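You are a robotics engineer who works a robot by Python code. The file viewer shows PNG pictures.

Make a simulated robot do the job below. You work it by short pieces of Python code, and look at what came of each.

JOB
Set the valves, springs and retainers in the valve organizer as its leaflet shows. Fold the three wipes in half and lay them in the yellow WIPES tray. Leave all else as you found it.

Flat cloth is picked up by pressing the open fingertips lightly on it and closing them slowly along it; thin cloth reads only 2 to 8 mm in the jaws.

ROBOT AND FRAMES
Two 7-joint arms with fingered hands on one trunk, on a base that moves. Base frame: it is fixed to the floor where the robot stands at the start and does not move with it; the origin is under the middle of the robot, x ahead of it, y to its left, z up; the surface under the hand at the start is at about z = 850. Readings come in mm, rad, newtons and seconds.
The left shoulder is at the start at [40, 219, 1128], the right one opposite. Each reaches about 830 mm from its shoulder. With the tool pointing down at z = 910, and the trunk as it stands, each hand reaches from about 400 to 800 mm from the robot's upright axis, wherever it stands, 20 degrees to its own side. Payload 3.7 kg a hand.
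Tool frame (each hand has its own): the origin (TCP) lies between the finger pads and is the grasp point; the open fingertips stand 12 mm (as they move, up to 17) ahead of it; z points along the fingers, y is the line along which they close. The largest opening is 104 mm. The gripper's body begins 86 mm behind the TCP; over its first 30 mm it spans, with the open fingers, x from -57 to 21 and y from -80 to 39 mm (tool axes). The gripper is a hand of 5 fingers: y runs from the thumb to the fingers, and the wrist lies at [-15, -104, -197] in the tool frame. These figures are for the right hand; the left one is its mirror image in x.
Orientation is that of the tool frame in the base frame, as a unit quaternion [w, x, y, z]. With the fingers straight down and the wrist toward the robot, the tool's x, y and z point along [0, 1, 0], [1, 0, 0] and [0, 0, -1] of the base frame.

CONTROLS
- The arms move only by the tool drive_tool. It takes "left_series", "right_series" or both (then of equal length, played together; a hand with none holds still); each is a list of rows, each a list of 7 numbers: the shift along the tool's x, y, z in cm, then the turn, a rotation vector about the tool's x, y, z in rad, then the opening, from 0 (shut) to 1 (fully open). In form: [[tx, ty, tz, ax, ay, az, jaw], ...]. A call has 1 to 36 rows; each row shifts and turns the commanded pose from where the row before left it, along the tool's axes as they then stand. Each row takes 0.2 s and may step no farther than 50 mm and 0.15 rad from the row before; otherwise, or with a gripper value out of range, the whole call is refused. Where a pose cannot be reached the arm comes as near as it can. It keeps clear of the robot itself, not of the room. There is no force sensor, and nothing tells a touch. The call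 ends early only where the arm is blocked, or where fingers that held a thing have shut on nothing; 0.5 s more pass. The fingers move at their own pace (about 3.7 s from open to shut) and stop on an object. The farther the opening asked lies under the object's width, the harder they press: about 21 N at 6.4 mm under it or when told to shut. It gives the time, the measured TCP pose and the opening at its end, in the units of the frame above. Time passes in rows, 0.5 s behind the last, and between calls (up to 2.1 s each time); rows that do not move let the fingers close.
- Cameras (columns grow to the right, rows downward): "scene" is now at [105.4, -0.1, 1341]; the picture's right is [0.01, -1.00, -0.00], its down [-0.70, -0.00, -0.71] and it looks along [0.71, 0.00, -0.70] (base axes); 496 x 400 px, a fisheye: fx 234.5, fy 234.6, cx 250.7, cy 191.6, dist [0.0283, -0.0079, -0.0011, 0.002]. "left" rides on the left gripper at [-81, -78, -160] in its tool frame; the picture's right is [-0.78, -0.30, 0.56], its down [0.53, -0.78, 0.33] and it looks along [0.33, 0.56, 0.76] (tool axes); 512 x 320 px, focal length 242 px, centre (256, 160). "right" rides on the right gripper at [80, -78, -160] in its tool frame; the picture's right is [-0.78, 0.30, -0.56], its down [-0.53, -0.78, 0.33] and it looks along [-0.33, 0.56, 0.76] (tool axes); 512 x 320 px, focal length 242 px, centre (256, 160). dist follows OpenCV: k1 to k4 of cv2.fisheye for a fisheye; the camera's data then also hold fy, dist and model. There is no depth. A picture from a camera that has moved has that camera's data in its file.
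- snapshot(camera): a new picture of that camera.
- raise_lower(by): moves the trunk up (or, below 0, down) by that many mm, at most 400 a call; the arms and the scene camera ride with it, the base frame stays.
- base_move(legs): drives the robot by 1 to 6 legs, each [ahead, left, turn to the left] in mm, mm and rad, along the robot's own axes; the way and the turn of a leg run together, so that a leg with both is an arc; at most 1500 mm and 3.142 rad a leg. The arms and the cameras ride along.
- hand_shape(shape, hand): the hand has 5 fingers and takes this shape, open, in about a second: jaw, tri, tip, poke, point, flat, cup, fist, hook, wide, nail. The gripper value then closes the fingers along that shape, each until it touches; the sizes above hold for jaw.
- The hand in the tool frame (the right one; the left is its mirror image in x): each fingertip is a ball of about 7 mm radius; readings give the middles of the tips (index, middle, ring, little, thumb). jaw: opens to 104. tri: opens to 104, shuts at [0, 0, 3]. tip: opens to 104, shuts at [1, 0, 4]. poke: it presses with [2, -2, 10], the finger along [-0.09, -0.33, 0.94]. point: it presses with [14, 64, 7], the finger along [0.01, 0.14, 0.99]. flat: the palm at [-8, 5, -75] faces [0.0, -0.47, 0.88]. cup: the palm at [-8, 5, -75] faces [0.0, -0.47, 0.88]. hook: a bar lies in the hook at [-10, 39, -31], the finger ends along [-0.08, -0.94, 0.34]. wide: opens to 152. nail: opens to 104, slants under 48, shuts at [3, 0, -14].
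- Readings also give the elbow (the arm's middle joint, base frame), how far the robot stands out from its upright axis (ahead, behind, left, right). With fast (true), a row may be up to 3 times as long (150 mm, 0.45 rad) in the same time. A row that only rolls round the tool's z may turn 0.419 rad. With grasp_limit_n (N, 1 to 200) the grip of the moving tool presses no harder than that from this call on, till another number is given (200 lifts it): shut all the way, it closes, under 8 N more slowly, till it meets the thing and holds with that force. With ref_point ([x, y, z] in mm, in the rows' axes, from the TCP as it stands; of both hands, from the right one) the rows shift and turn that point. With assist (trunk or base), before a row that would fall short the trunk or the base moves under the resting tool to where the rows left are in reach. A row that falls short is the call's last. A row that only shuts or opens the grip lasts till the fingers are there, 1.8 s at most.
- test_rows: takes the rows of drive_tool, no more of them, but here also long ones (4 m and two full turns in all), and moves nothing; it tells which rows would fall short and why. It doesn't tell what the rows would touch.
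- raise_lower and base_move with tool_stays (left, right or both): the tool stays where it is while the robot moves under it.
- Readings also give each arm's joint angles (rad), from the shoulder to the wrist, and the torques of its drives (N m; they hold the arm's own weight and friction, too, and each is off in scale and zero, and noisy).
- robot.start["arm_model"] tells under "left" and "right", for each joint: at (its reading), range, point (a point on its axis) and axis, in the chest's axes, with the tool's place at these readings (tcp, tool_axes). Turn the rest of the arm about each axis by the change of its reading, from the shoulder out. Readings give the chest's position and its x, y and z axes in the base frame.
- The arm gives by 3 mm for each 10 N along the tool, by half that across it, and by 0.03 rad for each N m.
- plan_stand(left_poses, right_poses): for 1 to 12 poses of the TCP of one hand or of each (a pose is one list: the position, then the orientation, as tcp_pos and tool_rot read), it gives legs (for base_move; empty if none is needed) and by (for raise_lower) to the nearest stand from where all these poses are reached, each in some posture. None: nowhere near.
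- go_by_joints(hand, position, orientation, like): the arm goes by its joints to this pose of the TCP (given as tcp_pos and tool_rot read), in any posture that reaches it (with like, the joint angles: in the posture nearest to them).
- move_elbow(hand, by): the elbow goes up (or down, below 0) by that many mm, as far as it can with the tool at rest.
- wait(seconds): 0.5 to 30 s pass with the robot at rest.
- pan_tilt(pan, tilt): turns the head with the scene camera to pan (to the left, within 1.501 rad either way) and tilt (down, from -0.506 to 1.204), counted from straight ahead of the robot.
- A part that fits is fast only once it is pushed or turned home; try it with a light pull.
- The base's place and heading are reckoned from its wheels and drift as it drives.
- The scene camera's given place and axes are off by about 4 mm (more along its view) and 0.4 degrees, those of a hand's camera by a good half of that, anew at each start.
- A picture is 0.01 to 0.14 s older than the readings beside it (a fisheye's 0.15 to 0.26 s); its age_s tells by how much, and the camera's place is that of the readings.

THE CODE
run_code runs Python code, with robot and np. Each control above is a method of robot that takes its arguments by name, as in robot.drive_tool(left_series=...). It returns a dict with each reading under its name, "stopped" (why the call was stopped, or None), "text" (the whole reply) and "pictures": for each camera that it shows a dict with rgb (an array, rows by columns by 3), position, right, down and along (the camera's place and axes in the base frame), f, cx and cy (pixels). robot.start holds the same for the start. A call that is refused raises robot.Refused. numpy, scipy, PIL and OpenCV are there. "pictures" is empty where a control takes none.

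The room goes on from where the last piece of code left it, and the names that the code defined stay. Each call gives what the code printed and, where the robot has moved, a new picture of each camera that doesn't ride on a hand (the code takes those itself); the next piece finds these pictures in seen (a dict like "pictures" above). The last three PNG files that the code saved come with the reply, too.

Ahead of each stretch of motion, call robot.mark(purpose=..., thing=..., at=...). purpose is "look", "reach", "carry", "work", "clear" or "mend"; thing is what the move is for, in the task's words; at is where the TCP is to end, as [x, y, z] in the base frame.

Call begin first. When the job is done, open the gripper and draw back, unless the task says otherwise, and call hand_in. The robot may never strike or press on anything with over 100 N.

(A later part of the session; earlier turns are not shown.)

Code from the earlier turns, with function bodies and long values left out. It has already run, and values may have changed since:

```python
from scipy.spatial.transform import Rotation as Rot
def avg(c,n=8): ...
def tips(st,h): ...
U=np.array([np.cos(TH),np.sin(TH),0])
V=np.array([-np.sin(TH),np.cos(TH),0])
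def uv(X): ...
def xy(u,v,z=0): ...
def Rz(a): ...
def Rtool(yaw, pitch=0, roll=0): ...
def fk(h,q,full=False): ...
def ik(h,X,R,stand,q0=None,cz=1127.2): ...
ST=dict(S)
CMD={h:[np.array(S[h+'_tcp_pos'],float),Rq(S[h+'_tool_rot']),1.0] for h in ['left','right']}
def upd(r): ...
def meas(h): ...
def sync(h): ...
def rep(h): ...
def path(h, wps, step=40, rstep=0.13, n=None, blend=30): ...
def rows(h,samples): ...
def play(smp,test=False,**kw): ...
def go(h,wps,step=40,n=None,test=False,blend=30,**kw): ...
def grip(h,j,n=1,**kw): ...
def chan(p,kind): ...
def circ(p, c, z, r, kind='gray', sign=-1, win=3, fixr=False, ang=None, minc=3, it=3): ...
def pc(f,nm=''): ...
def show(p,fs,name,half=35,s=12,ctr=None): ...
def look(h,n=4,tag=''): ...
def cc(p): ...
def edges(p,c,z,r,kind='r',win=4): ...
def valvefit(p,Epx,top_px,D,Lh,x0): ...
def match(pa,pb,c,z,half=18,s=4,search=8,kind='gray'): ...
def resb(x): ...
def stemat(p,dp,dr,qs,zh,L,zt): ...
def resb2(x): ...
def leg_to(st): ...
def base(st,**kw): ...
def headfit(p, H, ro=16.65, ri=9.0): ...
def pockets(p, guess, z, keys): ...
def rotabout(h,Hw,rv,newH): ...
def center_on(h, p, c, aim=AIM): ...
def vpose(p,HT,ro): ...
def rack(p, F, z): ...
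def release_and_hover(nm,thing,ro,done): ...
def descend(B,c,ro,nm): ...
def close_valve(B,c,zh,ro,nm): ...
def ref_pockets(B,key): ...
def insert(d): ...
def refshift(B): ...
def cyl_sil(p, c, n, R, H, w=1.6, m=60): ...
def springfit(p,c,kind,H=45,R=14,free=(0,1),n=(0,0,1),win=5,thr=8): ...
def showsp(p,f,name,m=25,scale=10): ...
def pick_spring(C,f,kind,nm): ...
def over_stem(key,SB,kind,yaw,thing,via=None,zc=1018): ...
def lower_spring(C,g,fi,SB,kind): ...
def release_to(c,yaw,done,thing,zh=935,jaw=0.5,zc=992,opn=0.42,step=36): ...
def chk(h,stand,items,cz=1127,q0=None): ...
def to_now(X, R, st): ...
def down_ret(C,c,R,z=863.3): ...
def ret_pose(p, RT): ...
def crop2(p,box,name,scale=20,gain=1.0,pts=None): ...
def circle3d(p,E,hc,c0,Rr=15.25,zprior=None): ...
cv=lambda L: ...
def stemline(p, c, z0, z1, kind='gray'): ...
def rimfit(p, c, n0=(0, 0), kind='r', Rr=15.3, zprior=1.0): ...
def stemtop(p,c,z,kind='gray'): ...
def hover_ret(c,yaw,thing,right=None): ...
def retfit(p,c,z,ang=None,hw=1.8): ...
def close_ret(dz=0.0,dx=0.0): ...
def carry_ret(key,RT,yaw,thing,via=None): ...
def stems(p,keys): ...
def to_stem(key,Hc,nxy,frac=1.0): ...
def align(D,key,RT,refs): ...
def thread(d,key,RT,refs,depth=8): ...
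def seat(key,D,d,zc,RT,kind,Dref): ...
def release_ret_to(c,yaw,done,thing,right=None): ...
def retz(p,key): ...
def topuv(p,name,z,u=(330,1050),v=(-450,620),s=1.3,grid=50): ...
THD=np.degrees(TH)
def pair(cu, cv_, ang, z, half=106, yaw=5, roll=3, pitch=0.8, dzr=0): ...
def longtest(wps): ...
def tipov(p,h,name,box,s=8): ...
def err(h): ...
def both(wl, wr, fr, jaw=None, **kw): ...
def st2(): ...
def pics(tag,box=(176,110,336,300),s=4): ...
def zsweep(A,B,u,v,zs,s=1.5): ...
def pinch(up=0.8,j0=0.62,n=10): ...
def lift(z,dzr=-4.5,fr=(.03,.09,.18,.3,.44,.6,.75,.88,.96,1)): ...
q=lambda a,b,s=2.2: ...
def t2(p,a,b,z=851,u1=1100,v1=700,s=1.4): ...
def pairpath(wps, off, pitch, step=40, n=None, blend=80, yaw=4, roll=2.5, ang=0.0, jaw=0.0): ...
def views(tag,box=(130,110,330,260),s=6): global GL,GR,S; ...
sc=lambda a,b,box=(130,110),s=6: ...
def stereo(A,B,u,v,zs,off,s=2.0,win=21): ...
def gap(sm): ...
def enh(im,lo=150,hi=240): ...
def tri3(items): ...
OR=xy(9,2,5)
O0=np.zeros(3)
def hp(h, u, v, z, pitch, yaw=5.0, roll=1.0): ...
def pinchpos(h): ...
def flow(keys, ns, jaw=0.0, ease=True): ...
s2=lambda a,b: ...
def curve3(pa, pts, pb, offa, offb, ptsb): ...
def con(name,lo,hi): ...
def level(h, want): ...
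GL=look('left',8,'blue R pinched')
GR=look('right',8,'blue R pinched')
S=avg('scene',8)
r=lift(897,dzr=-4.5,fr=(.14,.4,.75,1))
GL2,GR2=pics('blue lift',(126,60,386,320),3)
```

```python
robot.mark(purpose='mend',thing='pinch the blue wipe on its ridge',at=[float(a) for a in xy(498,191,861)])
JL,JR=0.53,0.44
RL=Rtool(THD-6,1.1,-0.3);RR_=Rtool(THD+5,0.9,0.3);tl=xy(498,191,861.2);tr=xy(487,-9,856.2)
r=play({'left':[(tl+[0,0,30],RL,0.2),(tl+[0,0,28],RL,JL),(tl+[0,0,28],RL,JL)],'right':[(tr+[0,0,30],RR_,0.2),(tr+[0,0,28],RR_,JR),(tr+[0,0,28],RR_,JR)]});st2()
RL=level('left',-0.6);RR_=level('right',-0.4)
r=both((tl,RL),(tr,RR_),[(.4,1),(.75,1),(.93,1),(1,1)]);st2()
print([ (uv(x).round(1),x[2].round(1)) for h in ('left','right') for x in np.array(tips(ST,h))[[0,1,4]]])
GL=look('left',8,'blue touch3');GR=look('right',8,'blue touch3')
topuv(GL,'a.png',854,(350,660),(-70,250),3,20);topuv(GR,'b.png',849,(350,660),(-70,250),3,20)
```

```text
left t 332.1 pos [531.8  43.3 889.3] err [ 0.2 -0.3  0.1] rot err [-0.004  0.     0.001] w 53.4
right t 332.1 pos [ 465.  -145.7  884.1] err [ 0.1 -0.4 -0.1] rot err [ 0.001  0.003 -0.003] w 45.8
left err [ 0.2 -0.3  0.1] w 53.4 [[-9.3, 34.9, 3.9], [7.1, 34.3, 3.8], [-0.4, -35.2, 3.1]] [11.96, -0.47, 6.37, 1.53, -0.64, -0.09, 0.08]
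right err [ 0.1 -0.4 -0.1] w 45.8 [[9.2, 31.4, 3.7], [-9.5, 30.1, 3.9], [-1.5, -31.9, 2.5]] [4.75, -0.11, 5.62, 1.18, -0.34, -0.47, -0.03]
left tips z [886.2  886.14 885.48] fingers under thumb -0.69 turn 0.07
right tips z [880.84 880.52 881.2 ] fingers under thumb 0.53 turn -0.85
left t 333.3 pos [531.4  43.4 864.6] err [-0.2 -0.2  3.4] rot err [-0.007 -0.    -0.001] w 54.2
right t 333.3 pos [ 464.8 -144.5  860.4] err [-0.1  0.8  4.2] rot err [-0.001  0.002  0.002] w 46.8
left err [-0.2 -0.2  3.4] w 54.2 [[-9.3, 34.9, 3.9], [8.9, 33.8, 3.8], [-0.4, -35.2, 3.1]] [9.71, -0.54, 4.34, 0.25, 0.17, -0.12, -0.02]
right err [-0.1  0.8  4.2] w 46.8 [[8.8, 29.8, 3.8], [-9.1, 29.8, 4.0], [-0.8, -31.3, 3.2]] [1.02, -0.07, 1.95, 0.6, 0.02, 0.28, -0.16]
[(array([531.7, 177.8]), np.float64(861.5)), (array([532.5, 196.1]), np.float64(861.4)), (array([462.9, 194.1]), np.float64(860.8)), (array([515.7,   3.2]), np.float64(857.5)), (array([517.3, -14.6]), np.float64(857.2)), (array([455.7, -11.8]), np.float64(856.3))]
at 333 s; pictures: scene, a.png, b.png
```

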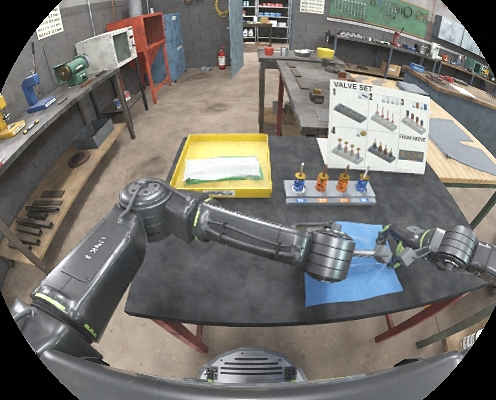

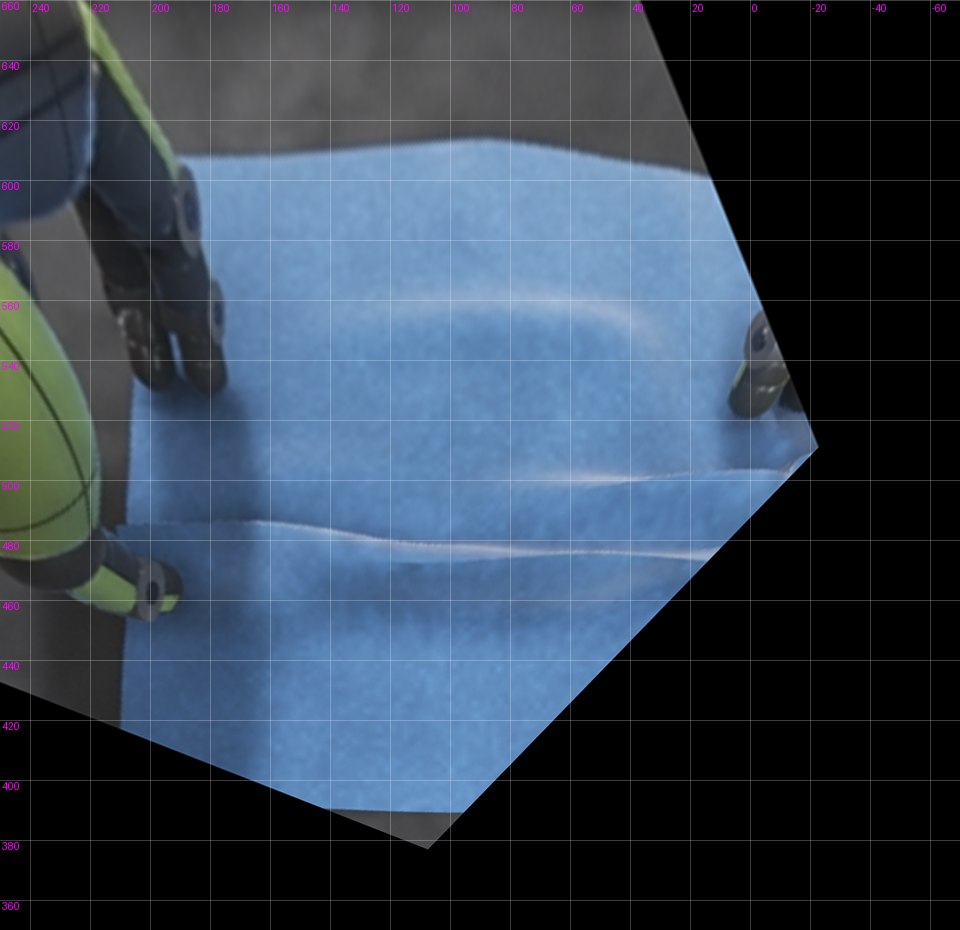

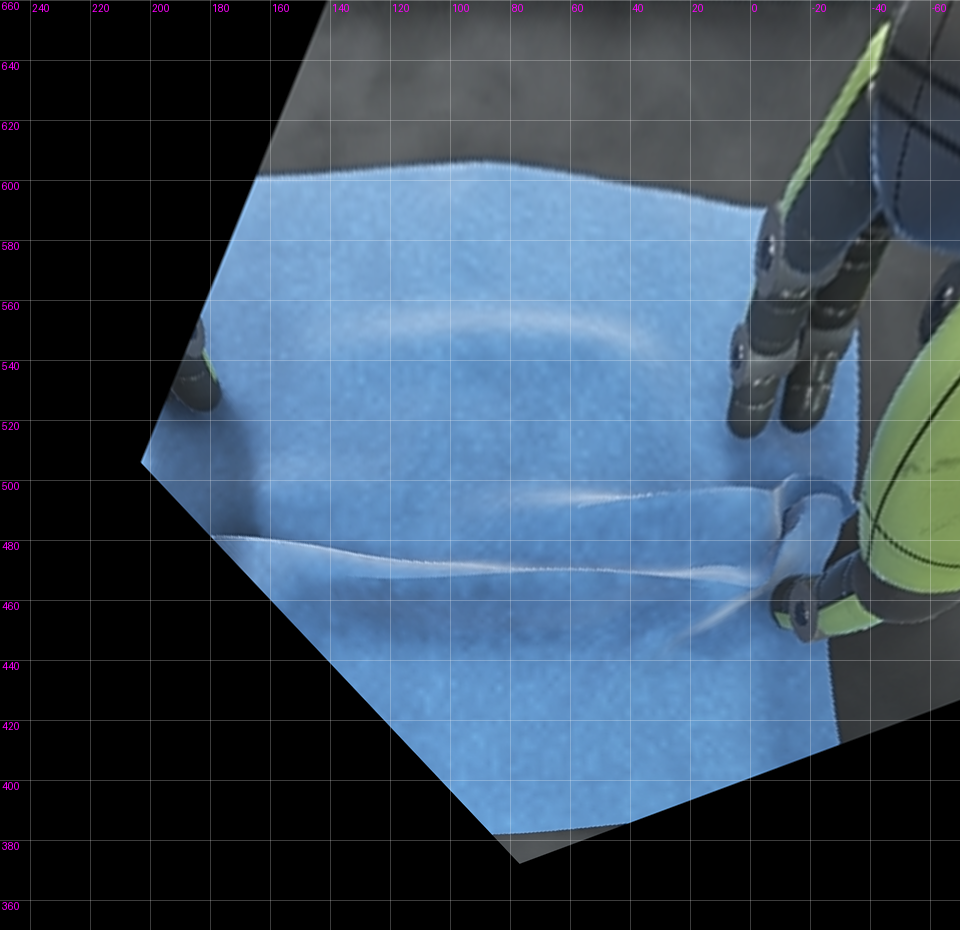

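```python
robot.mark(purpose='work',thing='pinch the blue wipe on its midline to fold it',at=[float(a) for a in CMD['left'][0]])
Rr=Rot.from_rotvec(V*np.radians(0.5)).as_matrix()@CMD['right'][1]
r=play({'left':[(CMD['left'][0],CMD['left'][1],0.0)]*3,'right':[(CMD['right'][0]+[0,0,1.0],Rr,0.0)]*3});print(r['stopped']);st2()
if r['stopped']: sync('left');sync('right')
GL2,GR2=pics('blue pinched',(126,60,386,320),3);S=avg('scene',8)
topuv(GL2,'b.png',854,(350,660),(-70,250),3,20);topuv(S,'c.png',851,(350,660),(-70,250),3,20)
print([ (uv(x).round(1),x[2].round(1)) for h in ('left','right') for x in np.array(tips(ST,h))[[0,1,4]]])
```

```text
left t 334.4 pos [532.3  42.8 865.1] err [ 0.7 -0.8  3.9] rot err [-0.008 -0.006  0.002] w 44.8
right t 334.4 pos [ 464.5 -144.6  860.1] err [-0.4  0.7  2.9] rot err [0.002 0.006 0.002] w 31.8
None
left err [ 0.7 -0.8  3.9] w 44.8 [[-8.3, 20.6, 3.7], [9.5, 29.5, 3.6], [-1.0, -36.3, 3.3]] [9.35, -0.76, 3.28, 1.52, 0.49, -0.15, 0.04]
right err [-0.4  0.7  2.9] w 31.8 [[8.7, 16.7, 3.1], [-9.4, 19.7, 4.4], [-0.8, -30.3, 2.9]] [1.96, 0.22, 3.09, 0.72, -0.22, -0.05, -0.08]
[(array([518.6, 180.1]), np.float64(862.0)), (array([529.3, 196.9]), np.float64(862.2)), (array([462.8, 193.1]), np.float64(860.8)), (array([502.3,   1.8]), np.float64(857.3)), (array([506.9, -16. ]), np.float64(855.9)), (array([456.4, -11.9]), np.float64(856.7))]
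at 334 s; pictures: scene, a.png, b.png, c.png
```

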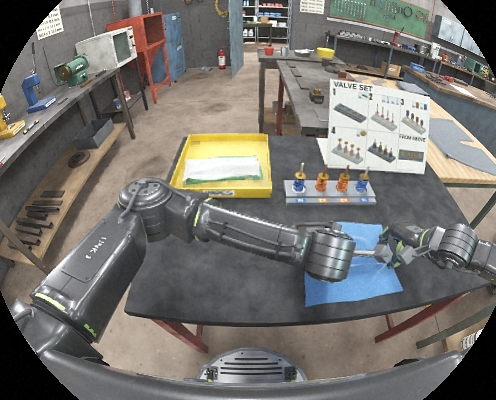

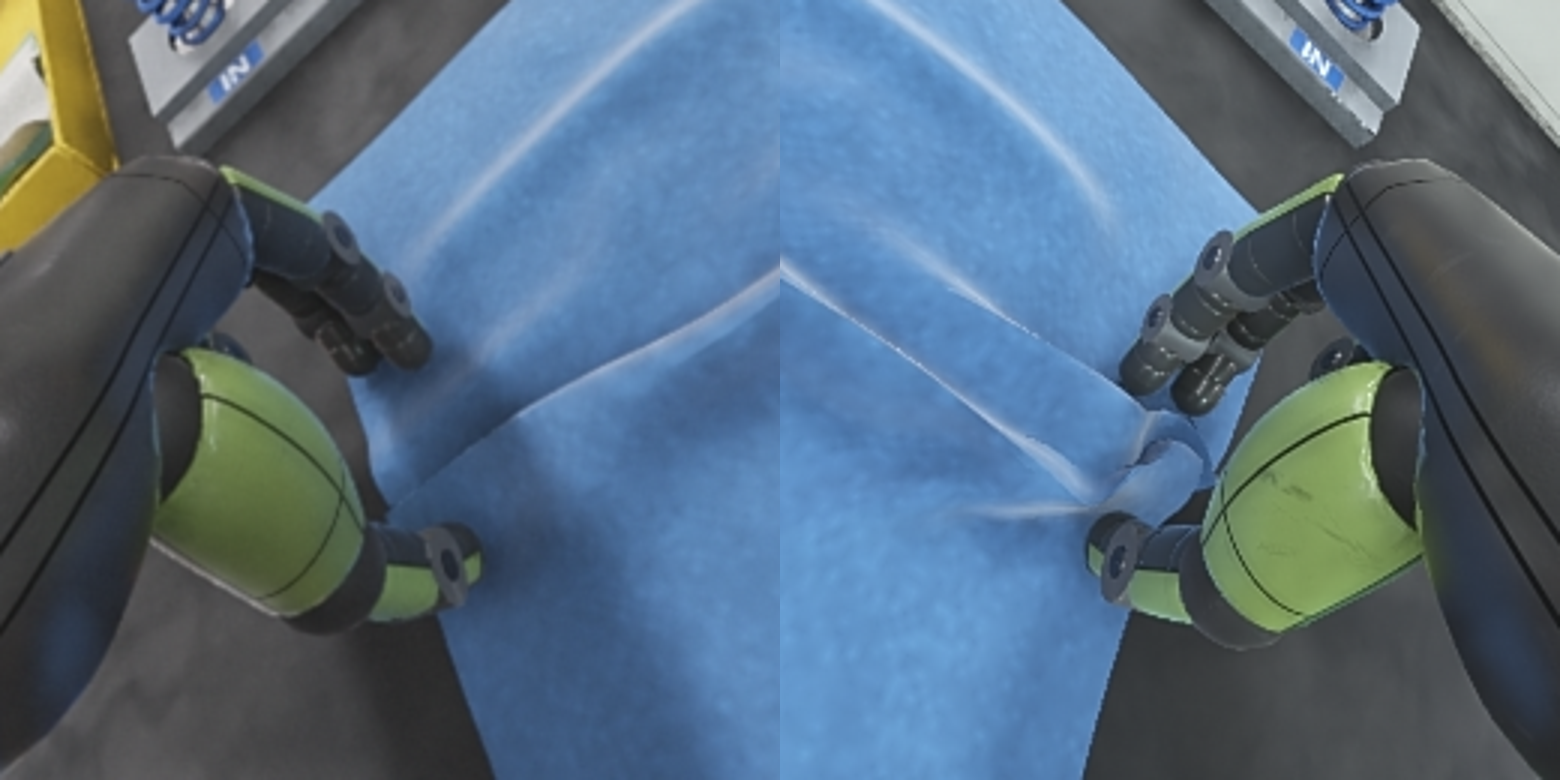

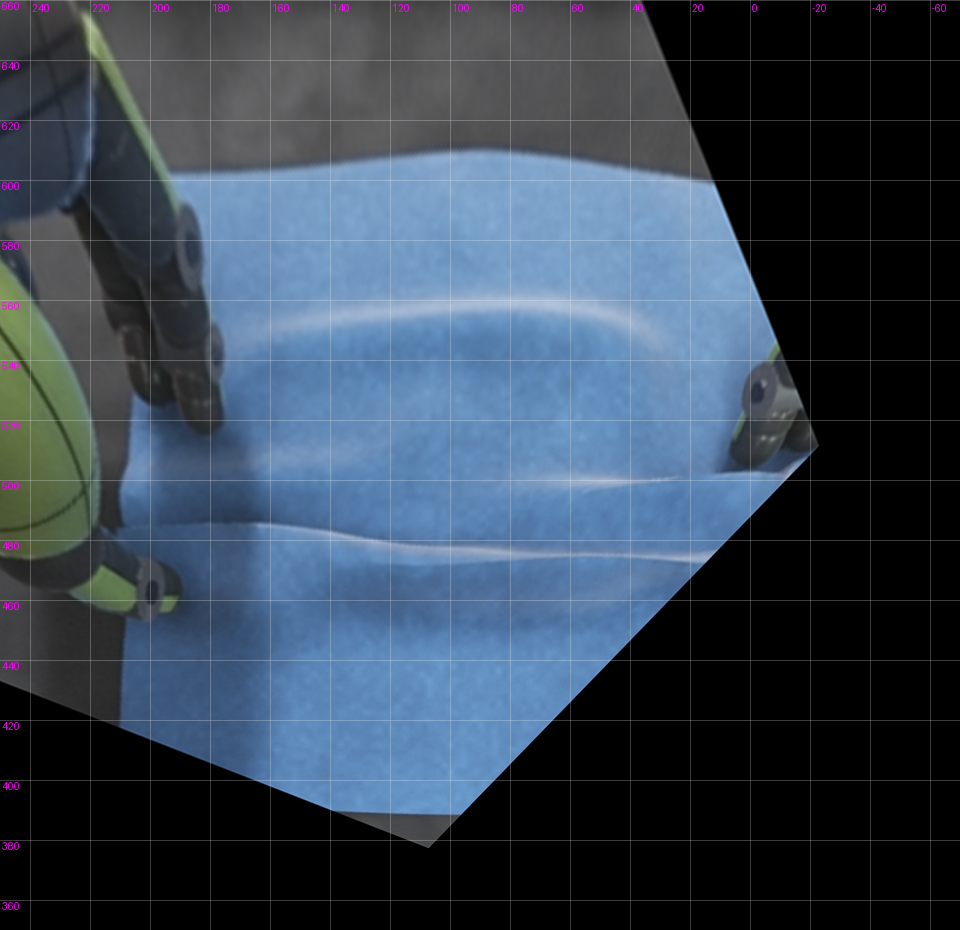

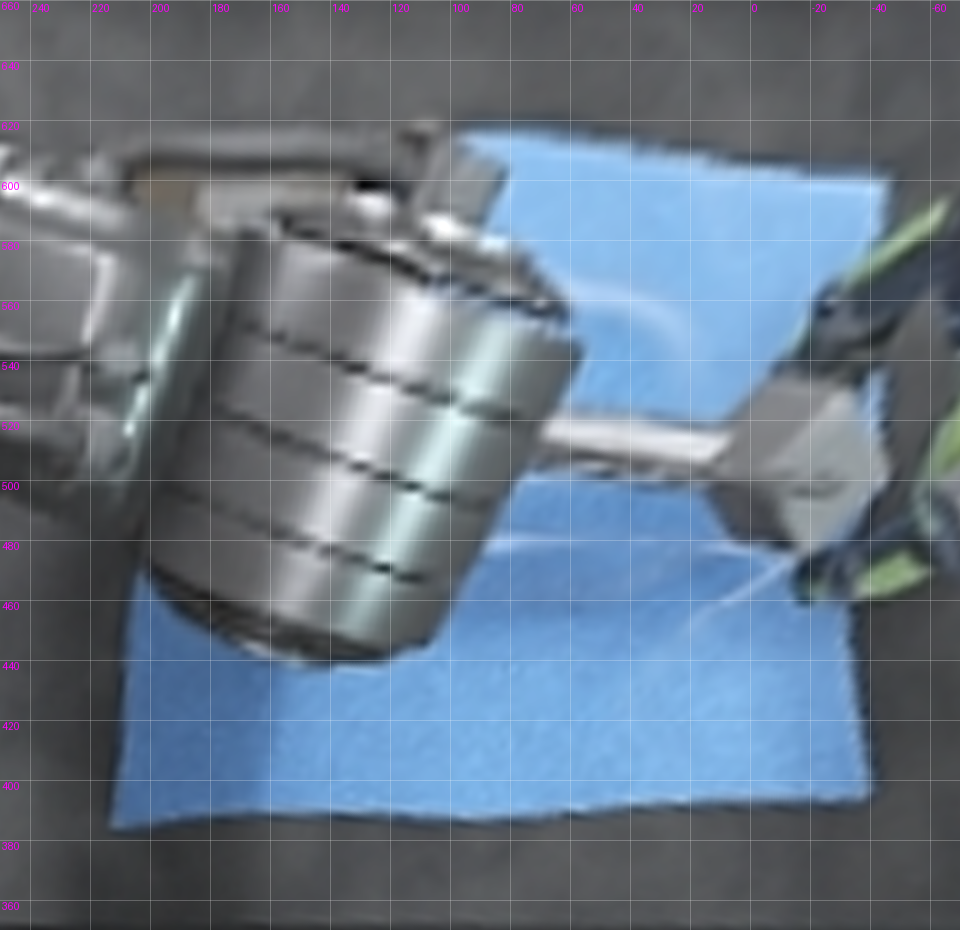

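```python
r=upd(robot.wait(seconds=2.0));print(r['stopped']);st2()
GL2,GR2=pics('blue pinched',(126,60,386,320),3);S=avg('scene',8)
topuv(GL2,'b.png',854,(350,660),(-70,250),3,20);topuv(S,'c.png',851,(350,660),(-70,250),3,20)
print([ (uv(x).round(1),x[2].round(1)) for h in ('left','right') for x in np.array(tips(ST,h))[[0,1,4]]])
```

```text
None
left err [-0.4 -0.4  1.8] w 3.2 [[-6.5, -4.2, 2.1], [8.7, 6.1, -0.1], [1.8, -2.6, -1.8]] [10.5, -0.62, 5.01, 0.96, 0.01, -0.35, -0.01]
right err [0.1 1.1 2.7] w 0.0 [[6.6, -2.3, 1.8], [-8.6, -4.4, 1.7], [1.2, -15.3, 2.0]] [2.34, 1.15, 3.24, 0.62, -0.32, 0.24, -0.06]
[(array([492.9, 184.5]), np.float64(860.9)), (array([504.7, 198.6]), np.float64(863.1)), (array([495.3, 192.6]), np.float64(864.7)), (array([483.9,  -1.5]), np.float64(858.1)), (array([483.2, -16.8]), np.float64(858.1)), (array([471.5,  -8.1]), np.float64(857.6))]
at 337 s; pictures: scene, a.png, b.png, c.png
```

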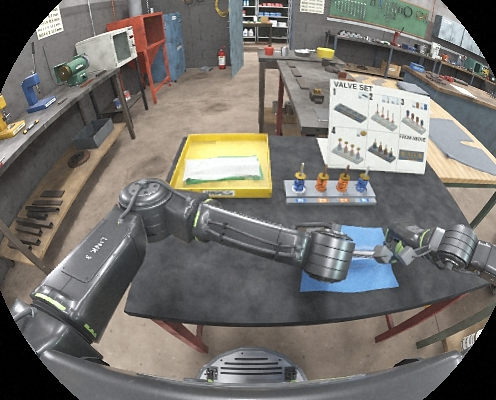

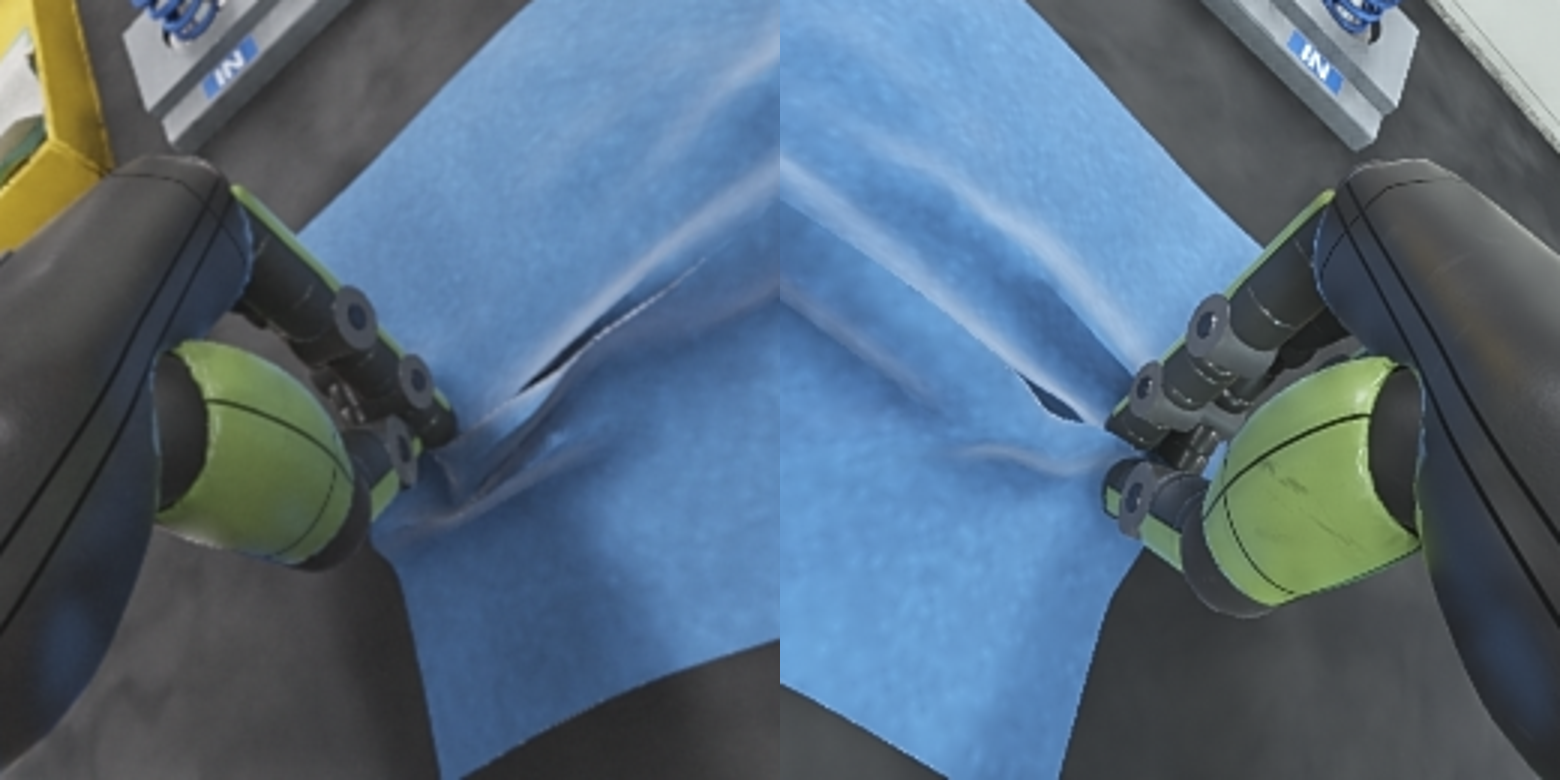

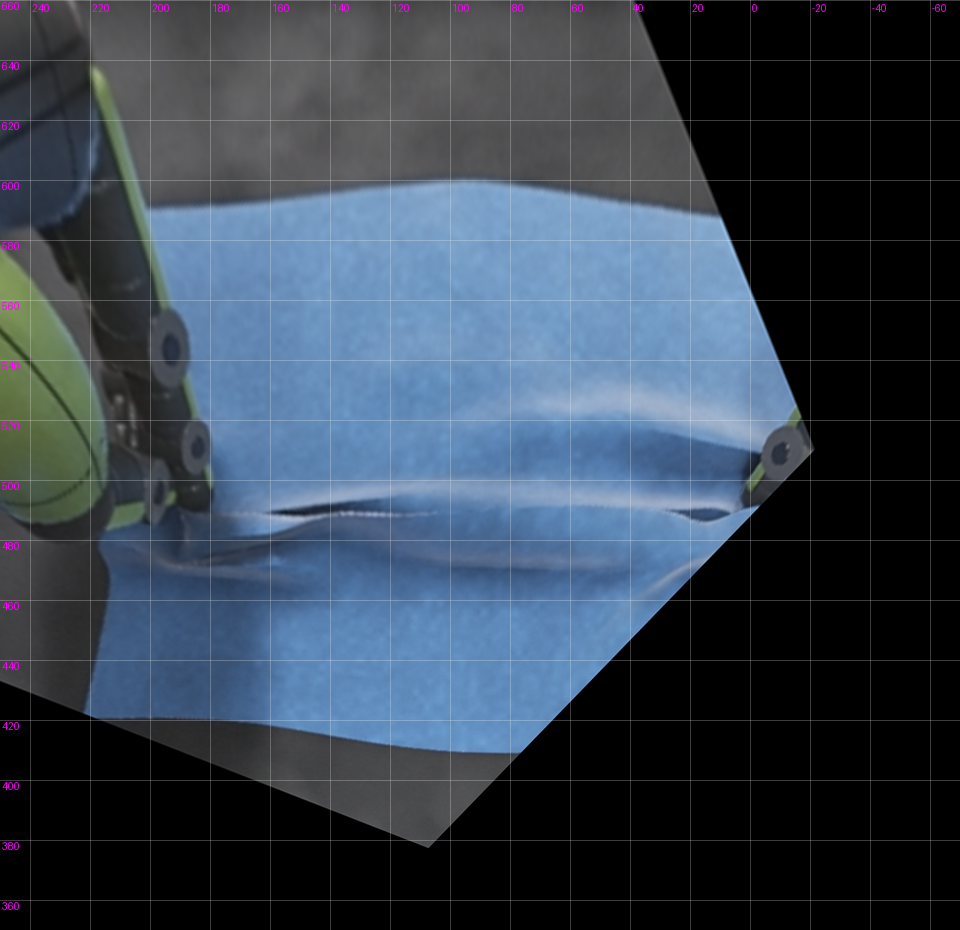

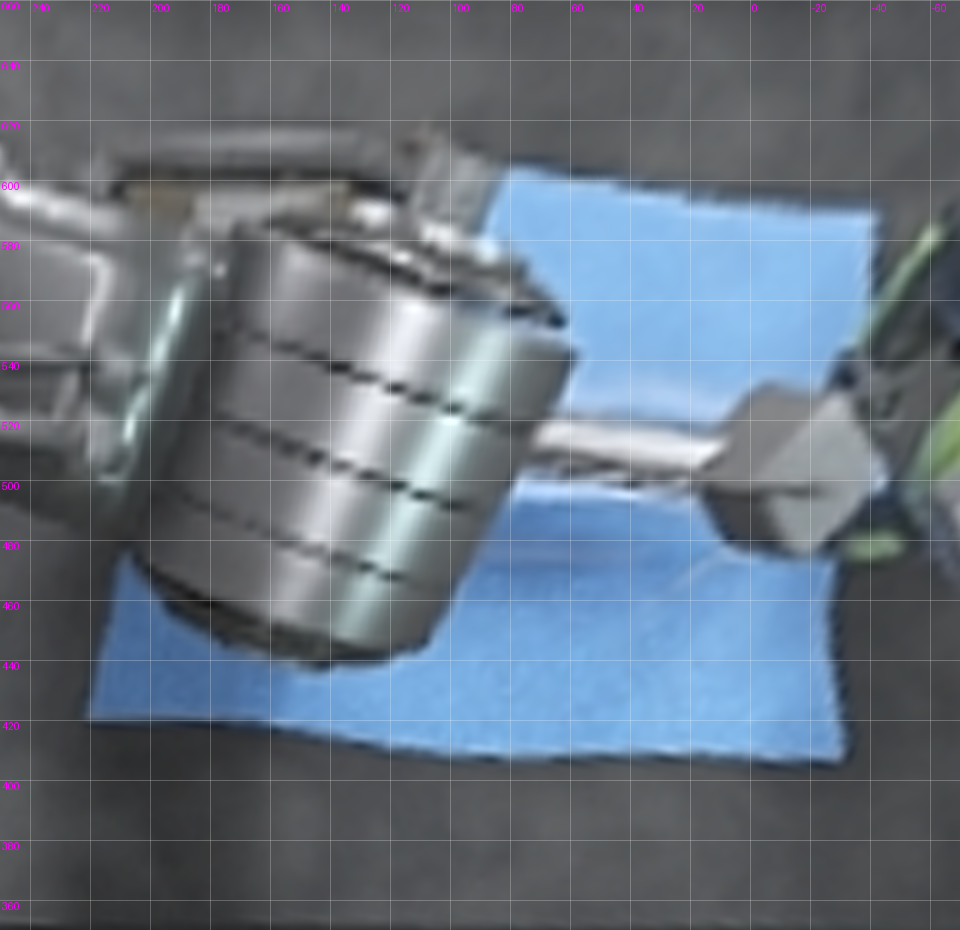

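```python
robot.mark(purpose='work',thing='lift the blue wipe by its midline so that it folds',at=[float(a) for a in xy(520,192,1030)])
r=lift(897,dzr=-4.5,fr=(.14,.4,.75,1));print(r['stopped']);st2();GL2,GR2=pics('blue lift',(126,60,386,320),3)
topuv(GL2,'b.png',854,(350,660),(-70,250),3,20);topuv(GR2,'c.png',849,(350,660),(-70,250),3,20)
```

```text
left t 337.7 pos [531.3  43.3 896.8] err [-0.3 -0.3 -0.2] rot err [-0.004  0.002  0.002] w 3.2
right t 337.7 pos [ 464.7 -145.6  892.2] err [-0.2 -0.3 -0.3] rot err [ 0.    -0.001  0.003] w 0.0
None
left err [-0.3 -0.3 -0.2] w 3.2 [[-6.5, -4.2, 2.1], [8.5, 5.1, -0.9], [2.5, -2.1, -1.6]] [12.23, -1.08, 6.39, 0.72, -0.61, -0.12, 0.0]
right err [-0.2 -0.3 -0.3] w 0.0 [[6.6, -2.3, 1.8], [-8.6, -5.3, 3.1], [0.7, -15.0, 2.2]] [3.96, 0.4, 5.98, 1.16, -0.34, -0.44, 0.0]
at 338 s; pictures: scene, a.png, b.png, c.png
```

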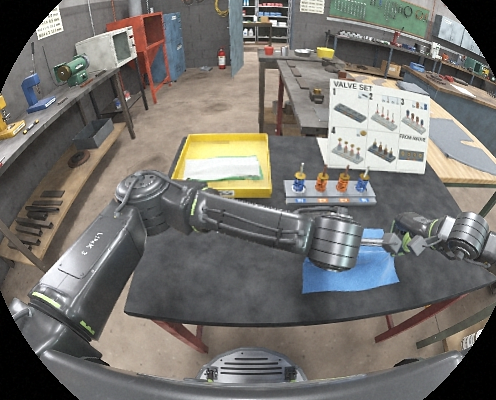

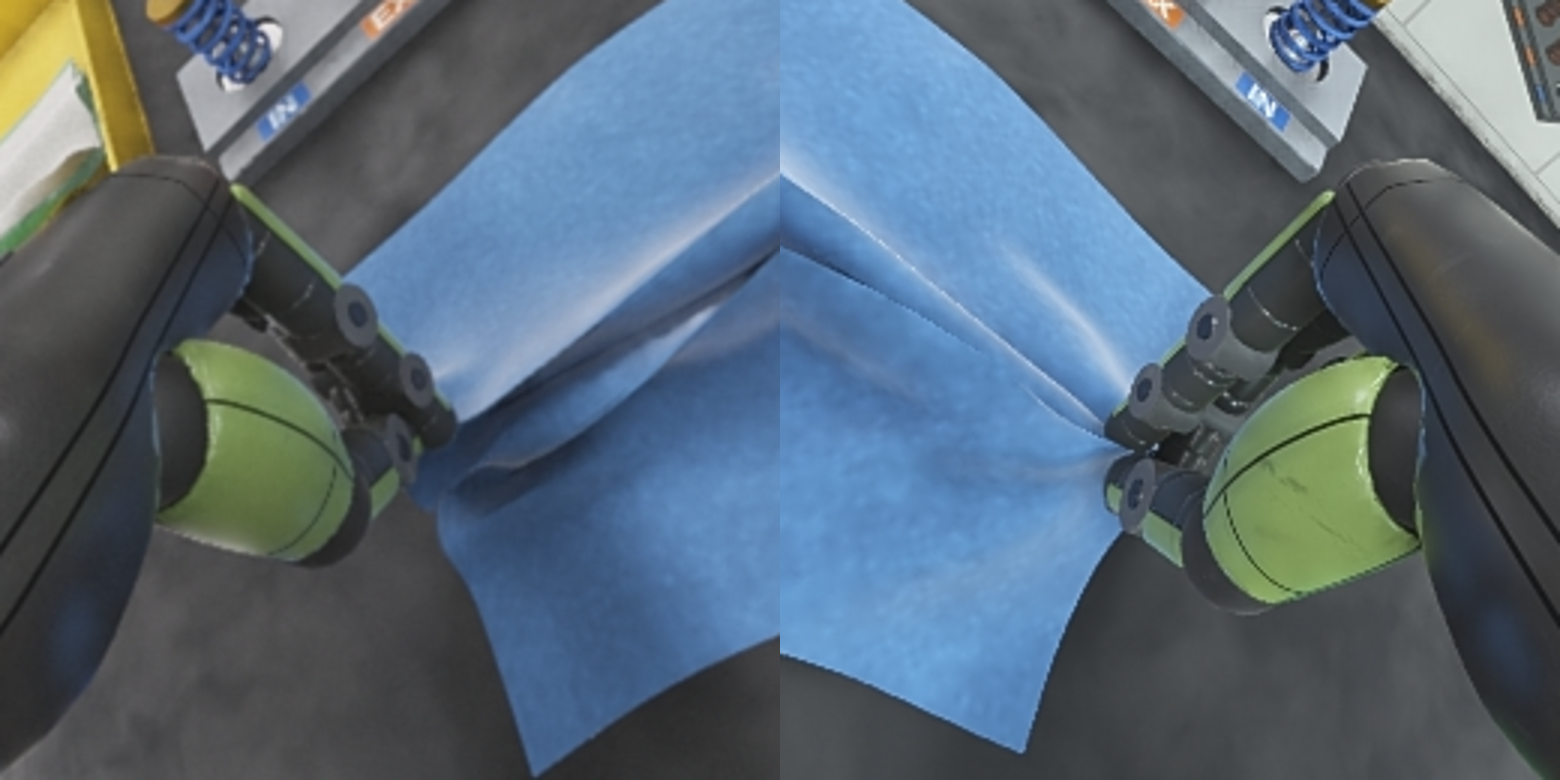

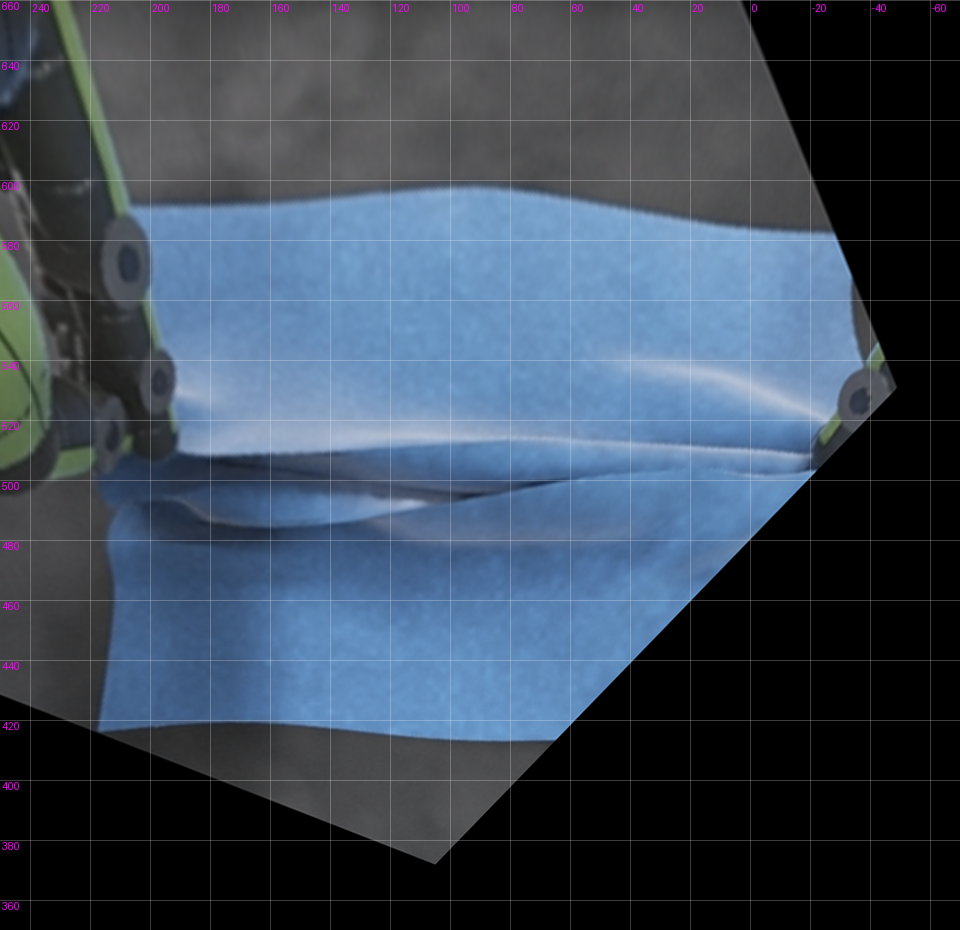

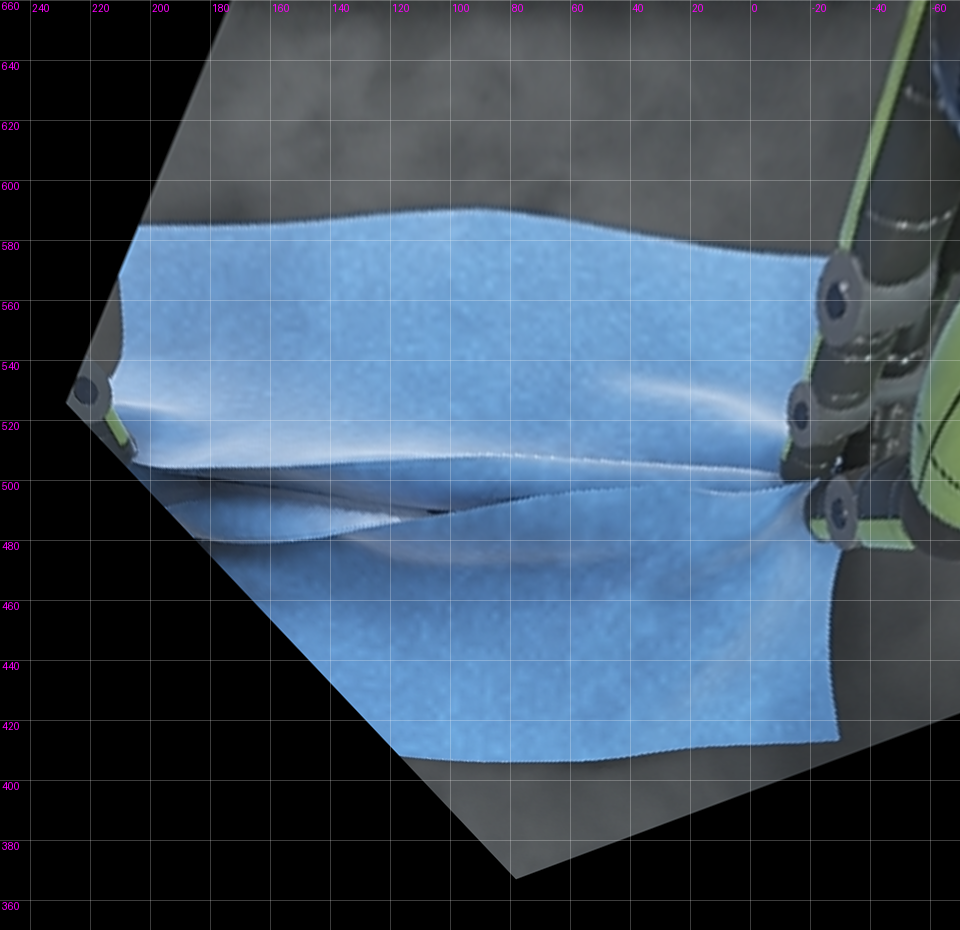

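```python
PIN={'left':np.array([0,0.0,1.0]),'right':np.array([0,-9.0,2.0])}
print(pinchpos('left'),pinchpos('right'))
sm=flow([(500,191,975,494,-9,975,3),(520,215,1040,520,14,1040,10)],[4,4]);print(gap(sm))
r=play(sm);print(r['stopped']);st2();print(pinchpos('left'),pinchpos('right'));views('blue hang',(270,130,470,300),6)
```

```text
[497.8 190.7 895.8] [487.   -8.1 895. ]
[-4, -4, -3, -3, -2, -1, 0, 1]
left t 339.9 pos [ 559.8   61.1 1041.1] err [0.5 0.6 0.1] rot err [-0.    -0.    -0.001] w 3.2
right t 339.9 pos [ 502.6 -134.  1038.3] err [ 0.4 -0.4 -0.2] rot err [-0.003  0.     0.002] w 0.0
None
left err [0.5 0.6 0.1] w 3.2 [[-6.5, -4.2, 2.1], [8.5, 5.1, -0.9], [2.5, -2.1, -1.6]] [12.07, 1.66, 5.85, -2.82, -0.61, -0.28, 0.08]
right err [ 0.4 -0.4 -0.2] w 0.0 [[6.6, -2.3, 1.8], [-8.6, -5.3, 3.1], [0.7, -15.0, 2.2]] [5.28, -2.35, 5.4, -1.1, -0.53, -0.64, -0.07]
[ 520.3  215.7 1040.1] [ 520.5   13.7 1039.8]
at 340 s; pictures: scene, a.png, b.png, c.png
```

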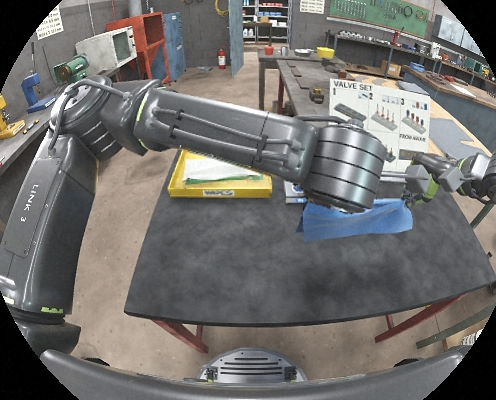

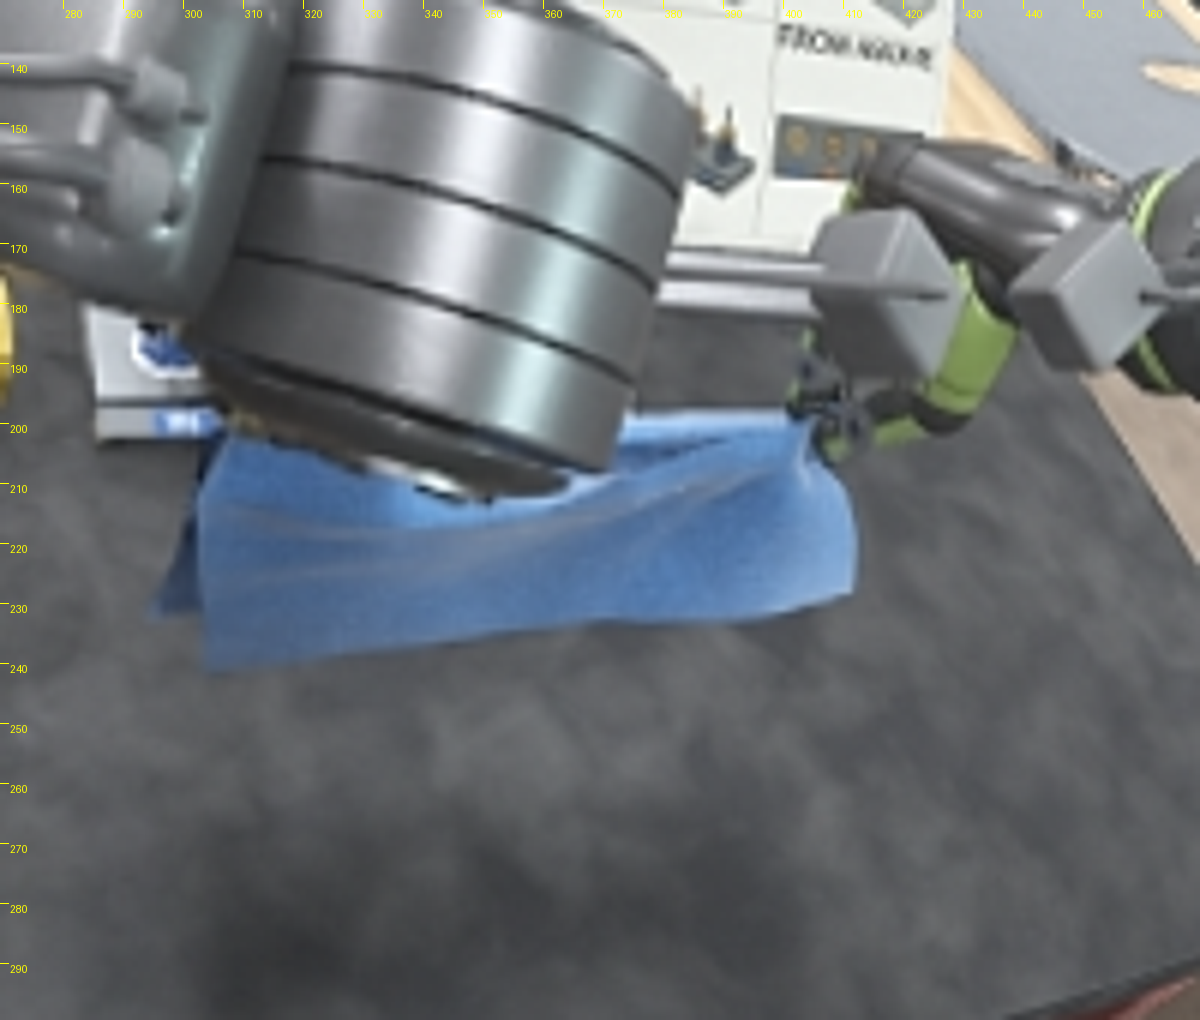

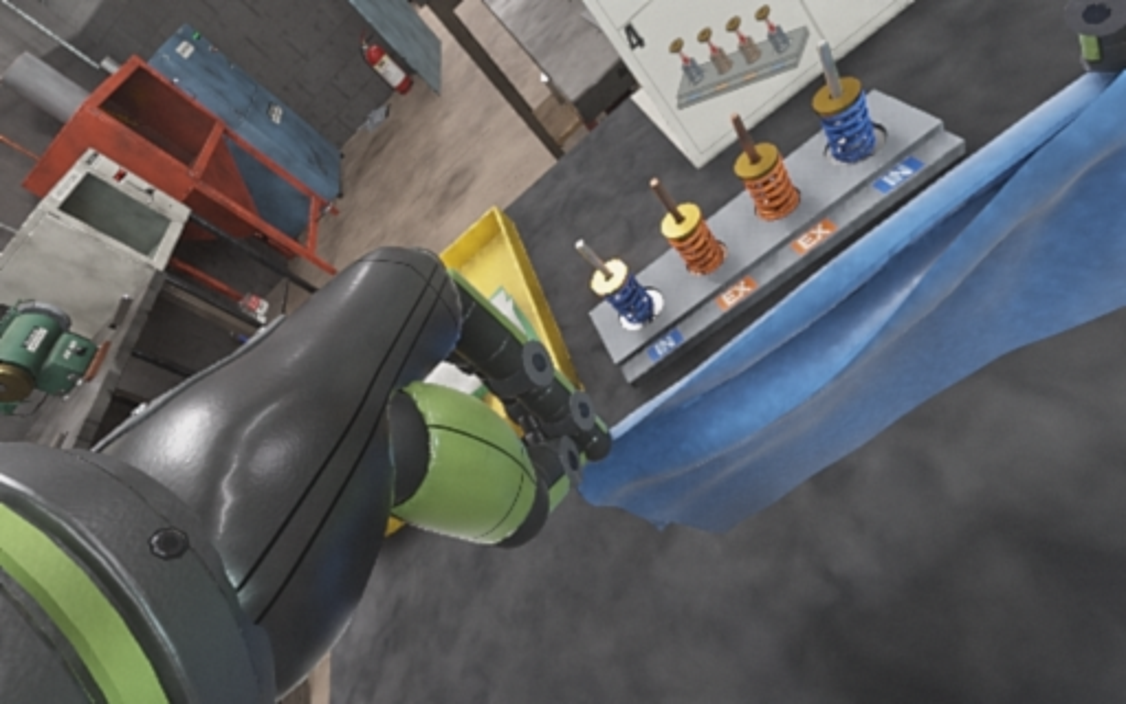

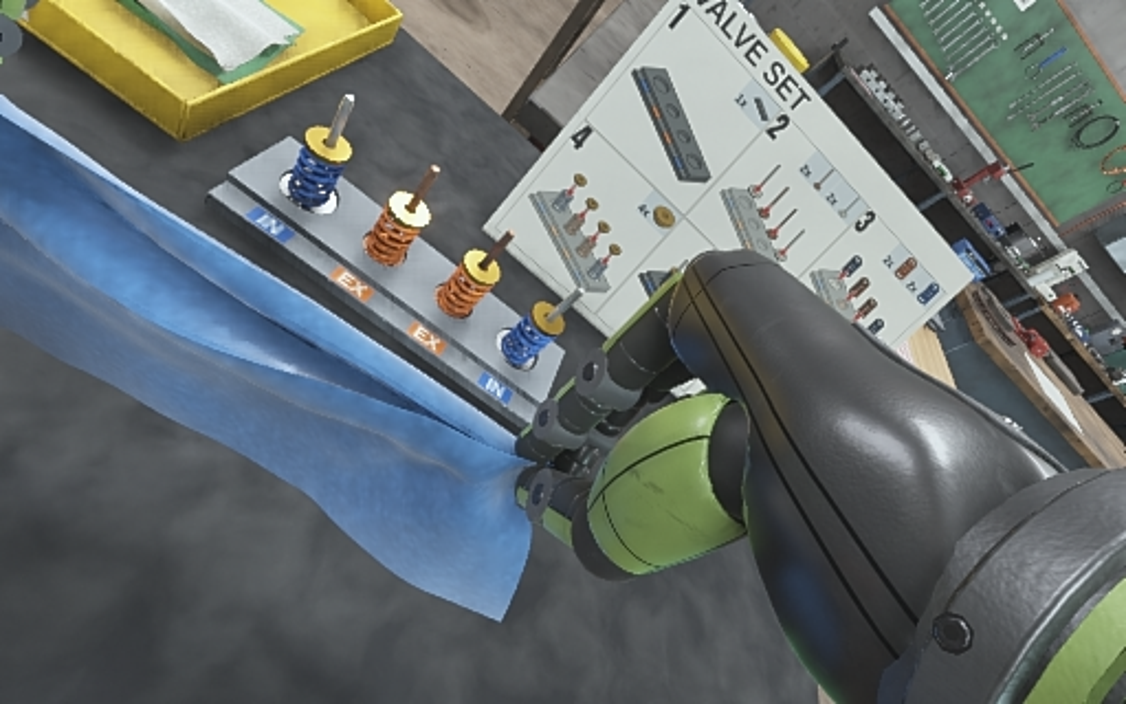

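```python
s2=lambda a,b:sc(a,b,(270,130),6)
OS2=xy(-3,5,3)
print('L near',tri3([(GL,*q(718,535),O0),(S,*s2(203,672),OS2)]))
print('L far',tri3([(GL,*q(660,529),O0),(S,*s2(153,615),OS2)]))
print('R near',tri3([(GR,*q(501,623),OR),(S,*s2(852,592),OS2)]))
```

```text
L near (array([517.6, 215.4]), np.float64(906.4), [1.2, 1.2])
L far (array([527.2, 236.5]), np.float64(929.2), [0.4, 0.4])
R near (array([487.6, -18.3]), np.float64(982.6), [3.0, 3.0])
at 340 s; pictures: none, as the robot has not moved
```

```python
robot.mark(purpose='carry',thing='folded blue wipe to the WIPES tray',at=[float(a) for a in xy(965,530,882)])
st=np.array(ST['robot x, y, heading']);base(np.r_[st[:2]+45*U[:2],st[2]]);sync('left');sync('right');print(pinchpos('left'),pinchpos('right'))
sm=flow([(615,470,1045,615,268,1045,16),(720,536,1045,720,334,1045,21),(850,540,1028,850,338,1028,26)],[7,4,5]);print(gap(sm),[uv(a[0]).round().tolist() for a in sm['right']]);play(sm,test=True)
```

```text
leg [45.    -0.112  0.   ]
stand [259.4   263.5    -0.285] wanted [260.791 269.57   -0.282] t 342.0
left t 342.0 pos [ 603.9   48.1 1040.4] err [ 3.5  7.3 -0.6] rot err [0.    0.003 0.004] w 3.2
right t 342.0 pos [ 546.6 -147.  1037.4] err [ 3.9  6.2 -1.1] rot err [-0.003  0.003  0.005] w 0.0
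[ 566.3  215.6 1039.4] [ 566.4   13.6 1038.9]
[2, 2, 3, 3, 3, 4, 4, 5, 5, 6, 6, 7, 7, 8, 8, 8] [[567.0, 24.0], [571.0, 54.0], [576.0, 96.0], [584.0, 145.0], [593.0, 194.0], [603.0, 236.0], [614.0, 267.0], [632.0, 289.0], [659.0, 310.0], [690.0, 326.0], [719.0, 333.0], [749.0, 334.0], [783.0, 335.0], [815.0, 336.0], [839.0, 336.0], [848.0, 337.0]]
every row is in reach
left fingertips at the last pose, as now bent (base frame): [[962.0, 275.0, 1027.0], [974.0, 287.0, 1032.0], [946.0, 316.0, 1086.0], [947.0, 329.0, 1090.0], [965.0, 283.0, 1030.0]]
right fingertips at the last pose, as now bent (base frame): [[908.0, 93.0, 1026.0], [903.0, 78.0, 1025.0], [872.0, 66.0, 1085.0], [865.0, 55.0, 1090.0], [896.0, 89.0, 1021.0]]
at 342 s; pictures: scene
```

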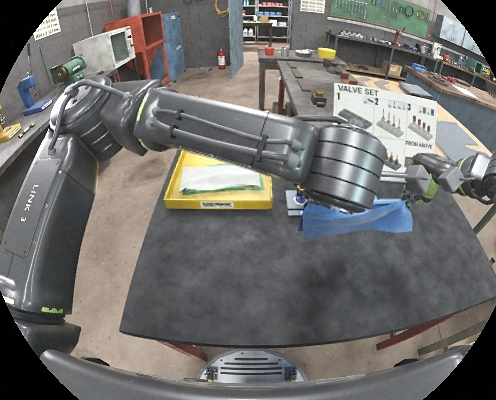

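```python
import inspect
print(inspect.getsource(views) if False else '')
r=play(sm)
print(r if not isinstance(r,dict) else r.get('stopped'))
print(pinchpos('left'),pinchpos('right'))
views('bl1',(150,110,300,215),8)
```

```text
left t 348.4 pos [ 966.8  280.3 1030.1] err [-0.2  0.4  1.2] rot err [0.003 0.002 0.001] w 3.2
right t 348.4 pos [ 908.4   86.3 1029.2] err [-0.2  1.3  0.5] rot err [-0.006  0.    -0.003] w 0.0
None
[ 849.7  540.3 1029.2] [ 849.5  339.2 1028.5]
at 349 s; pictures: scene, a.png, b.png, c.png
```

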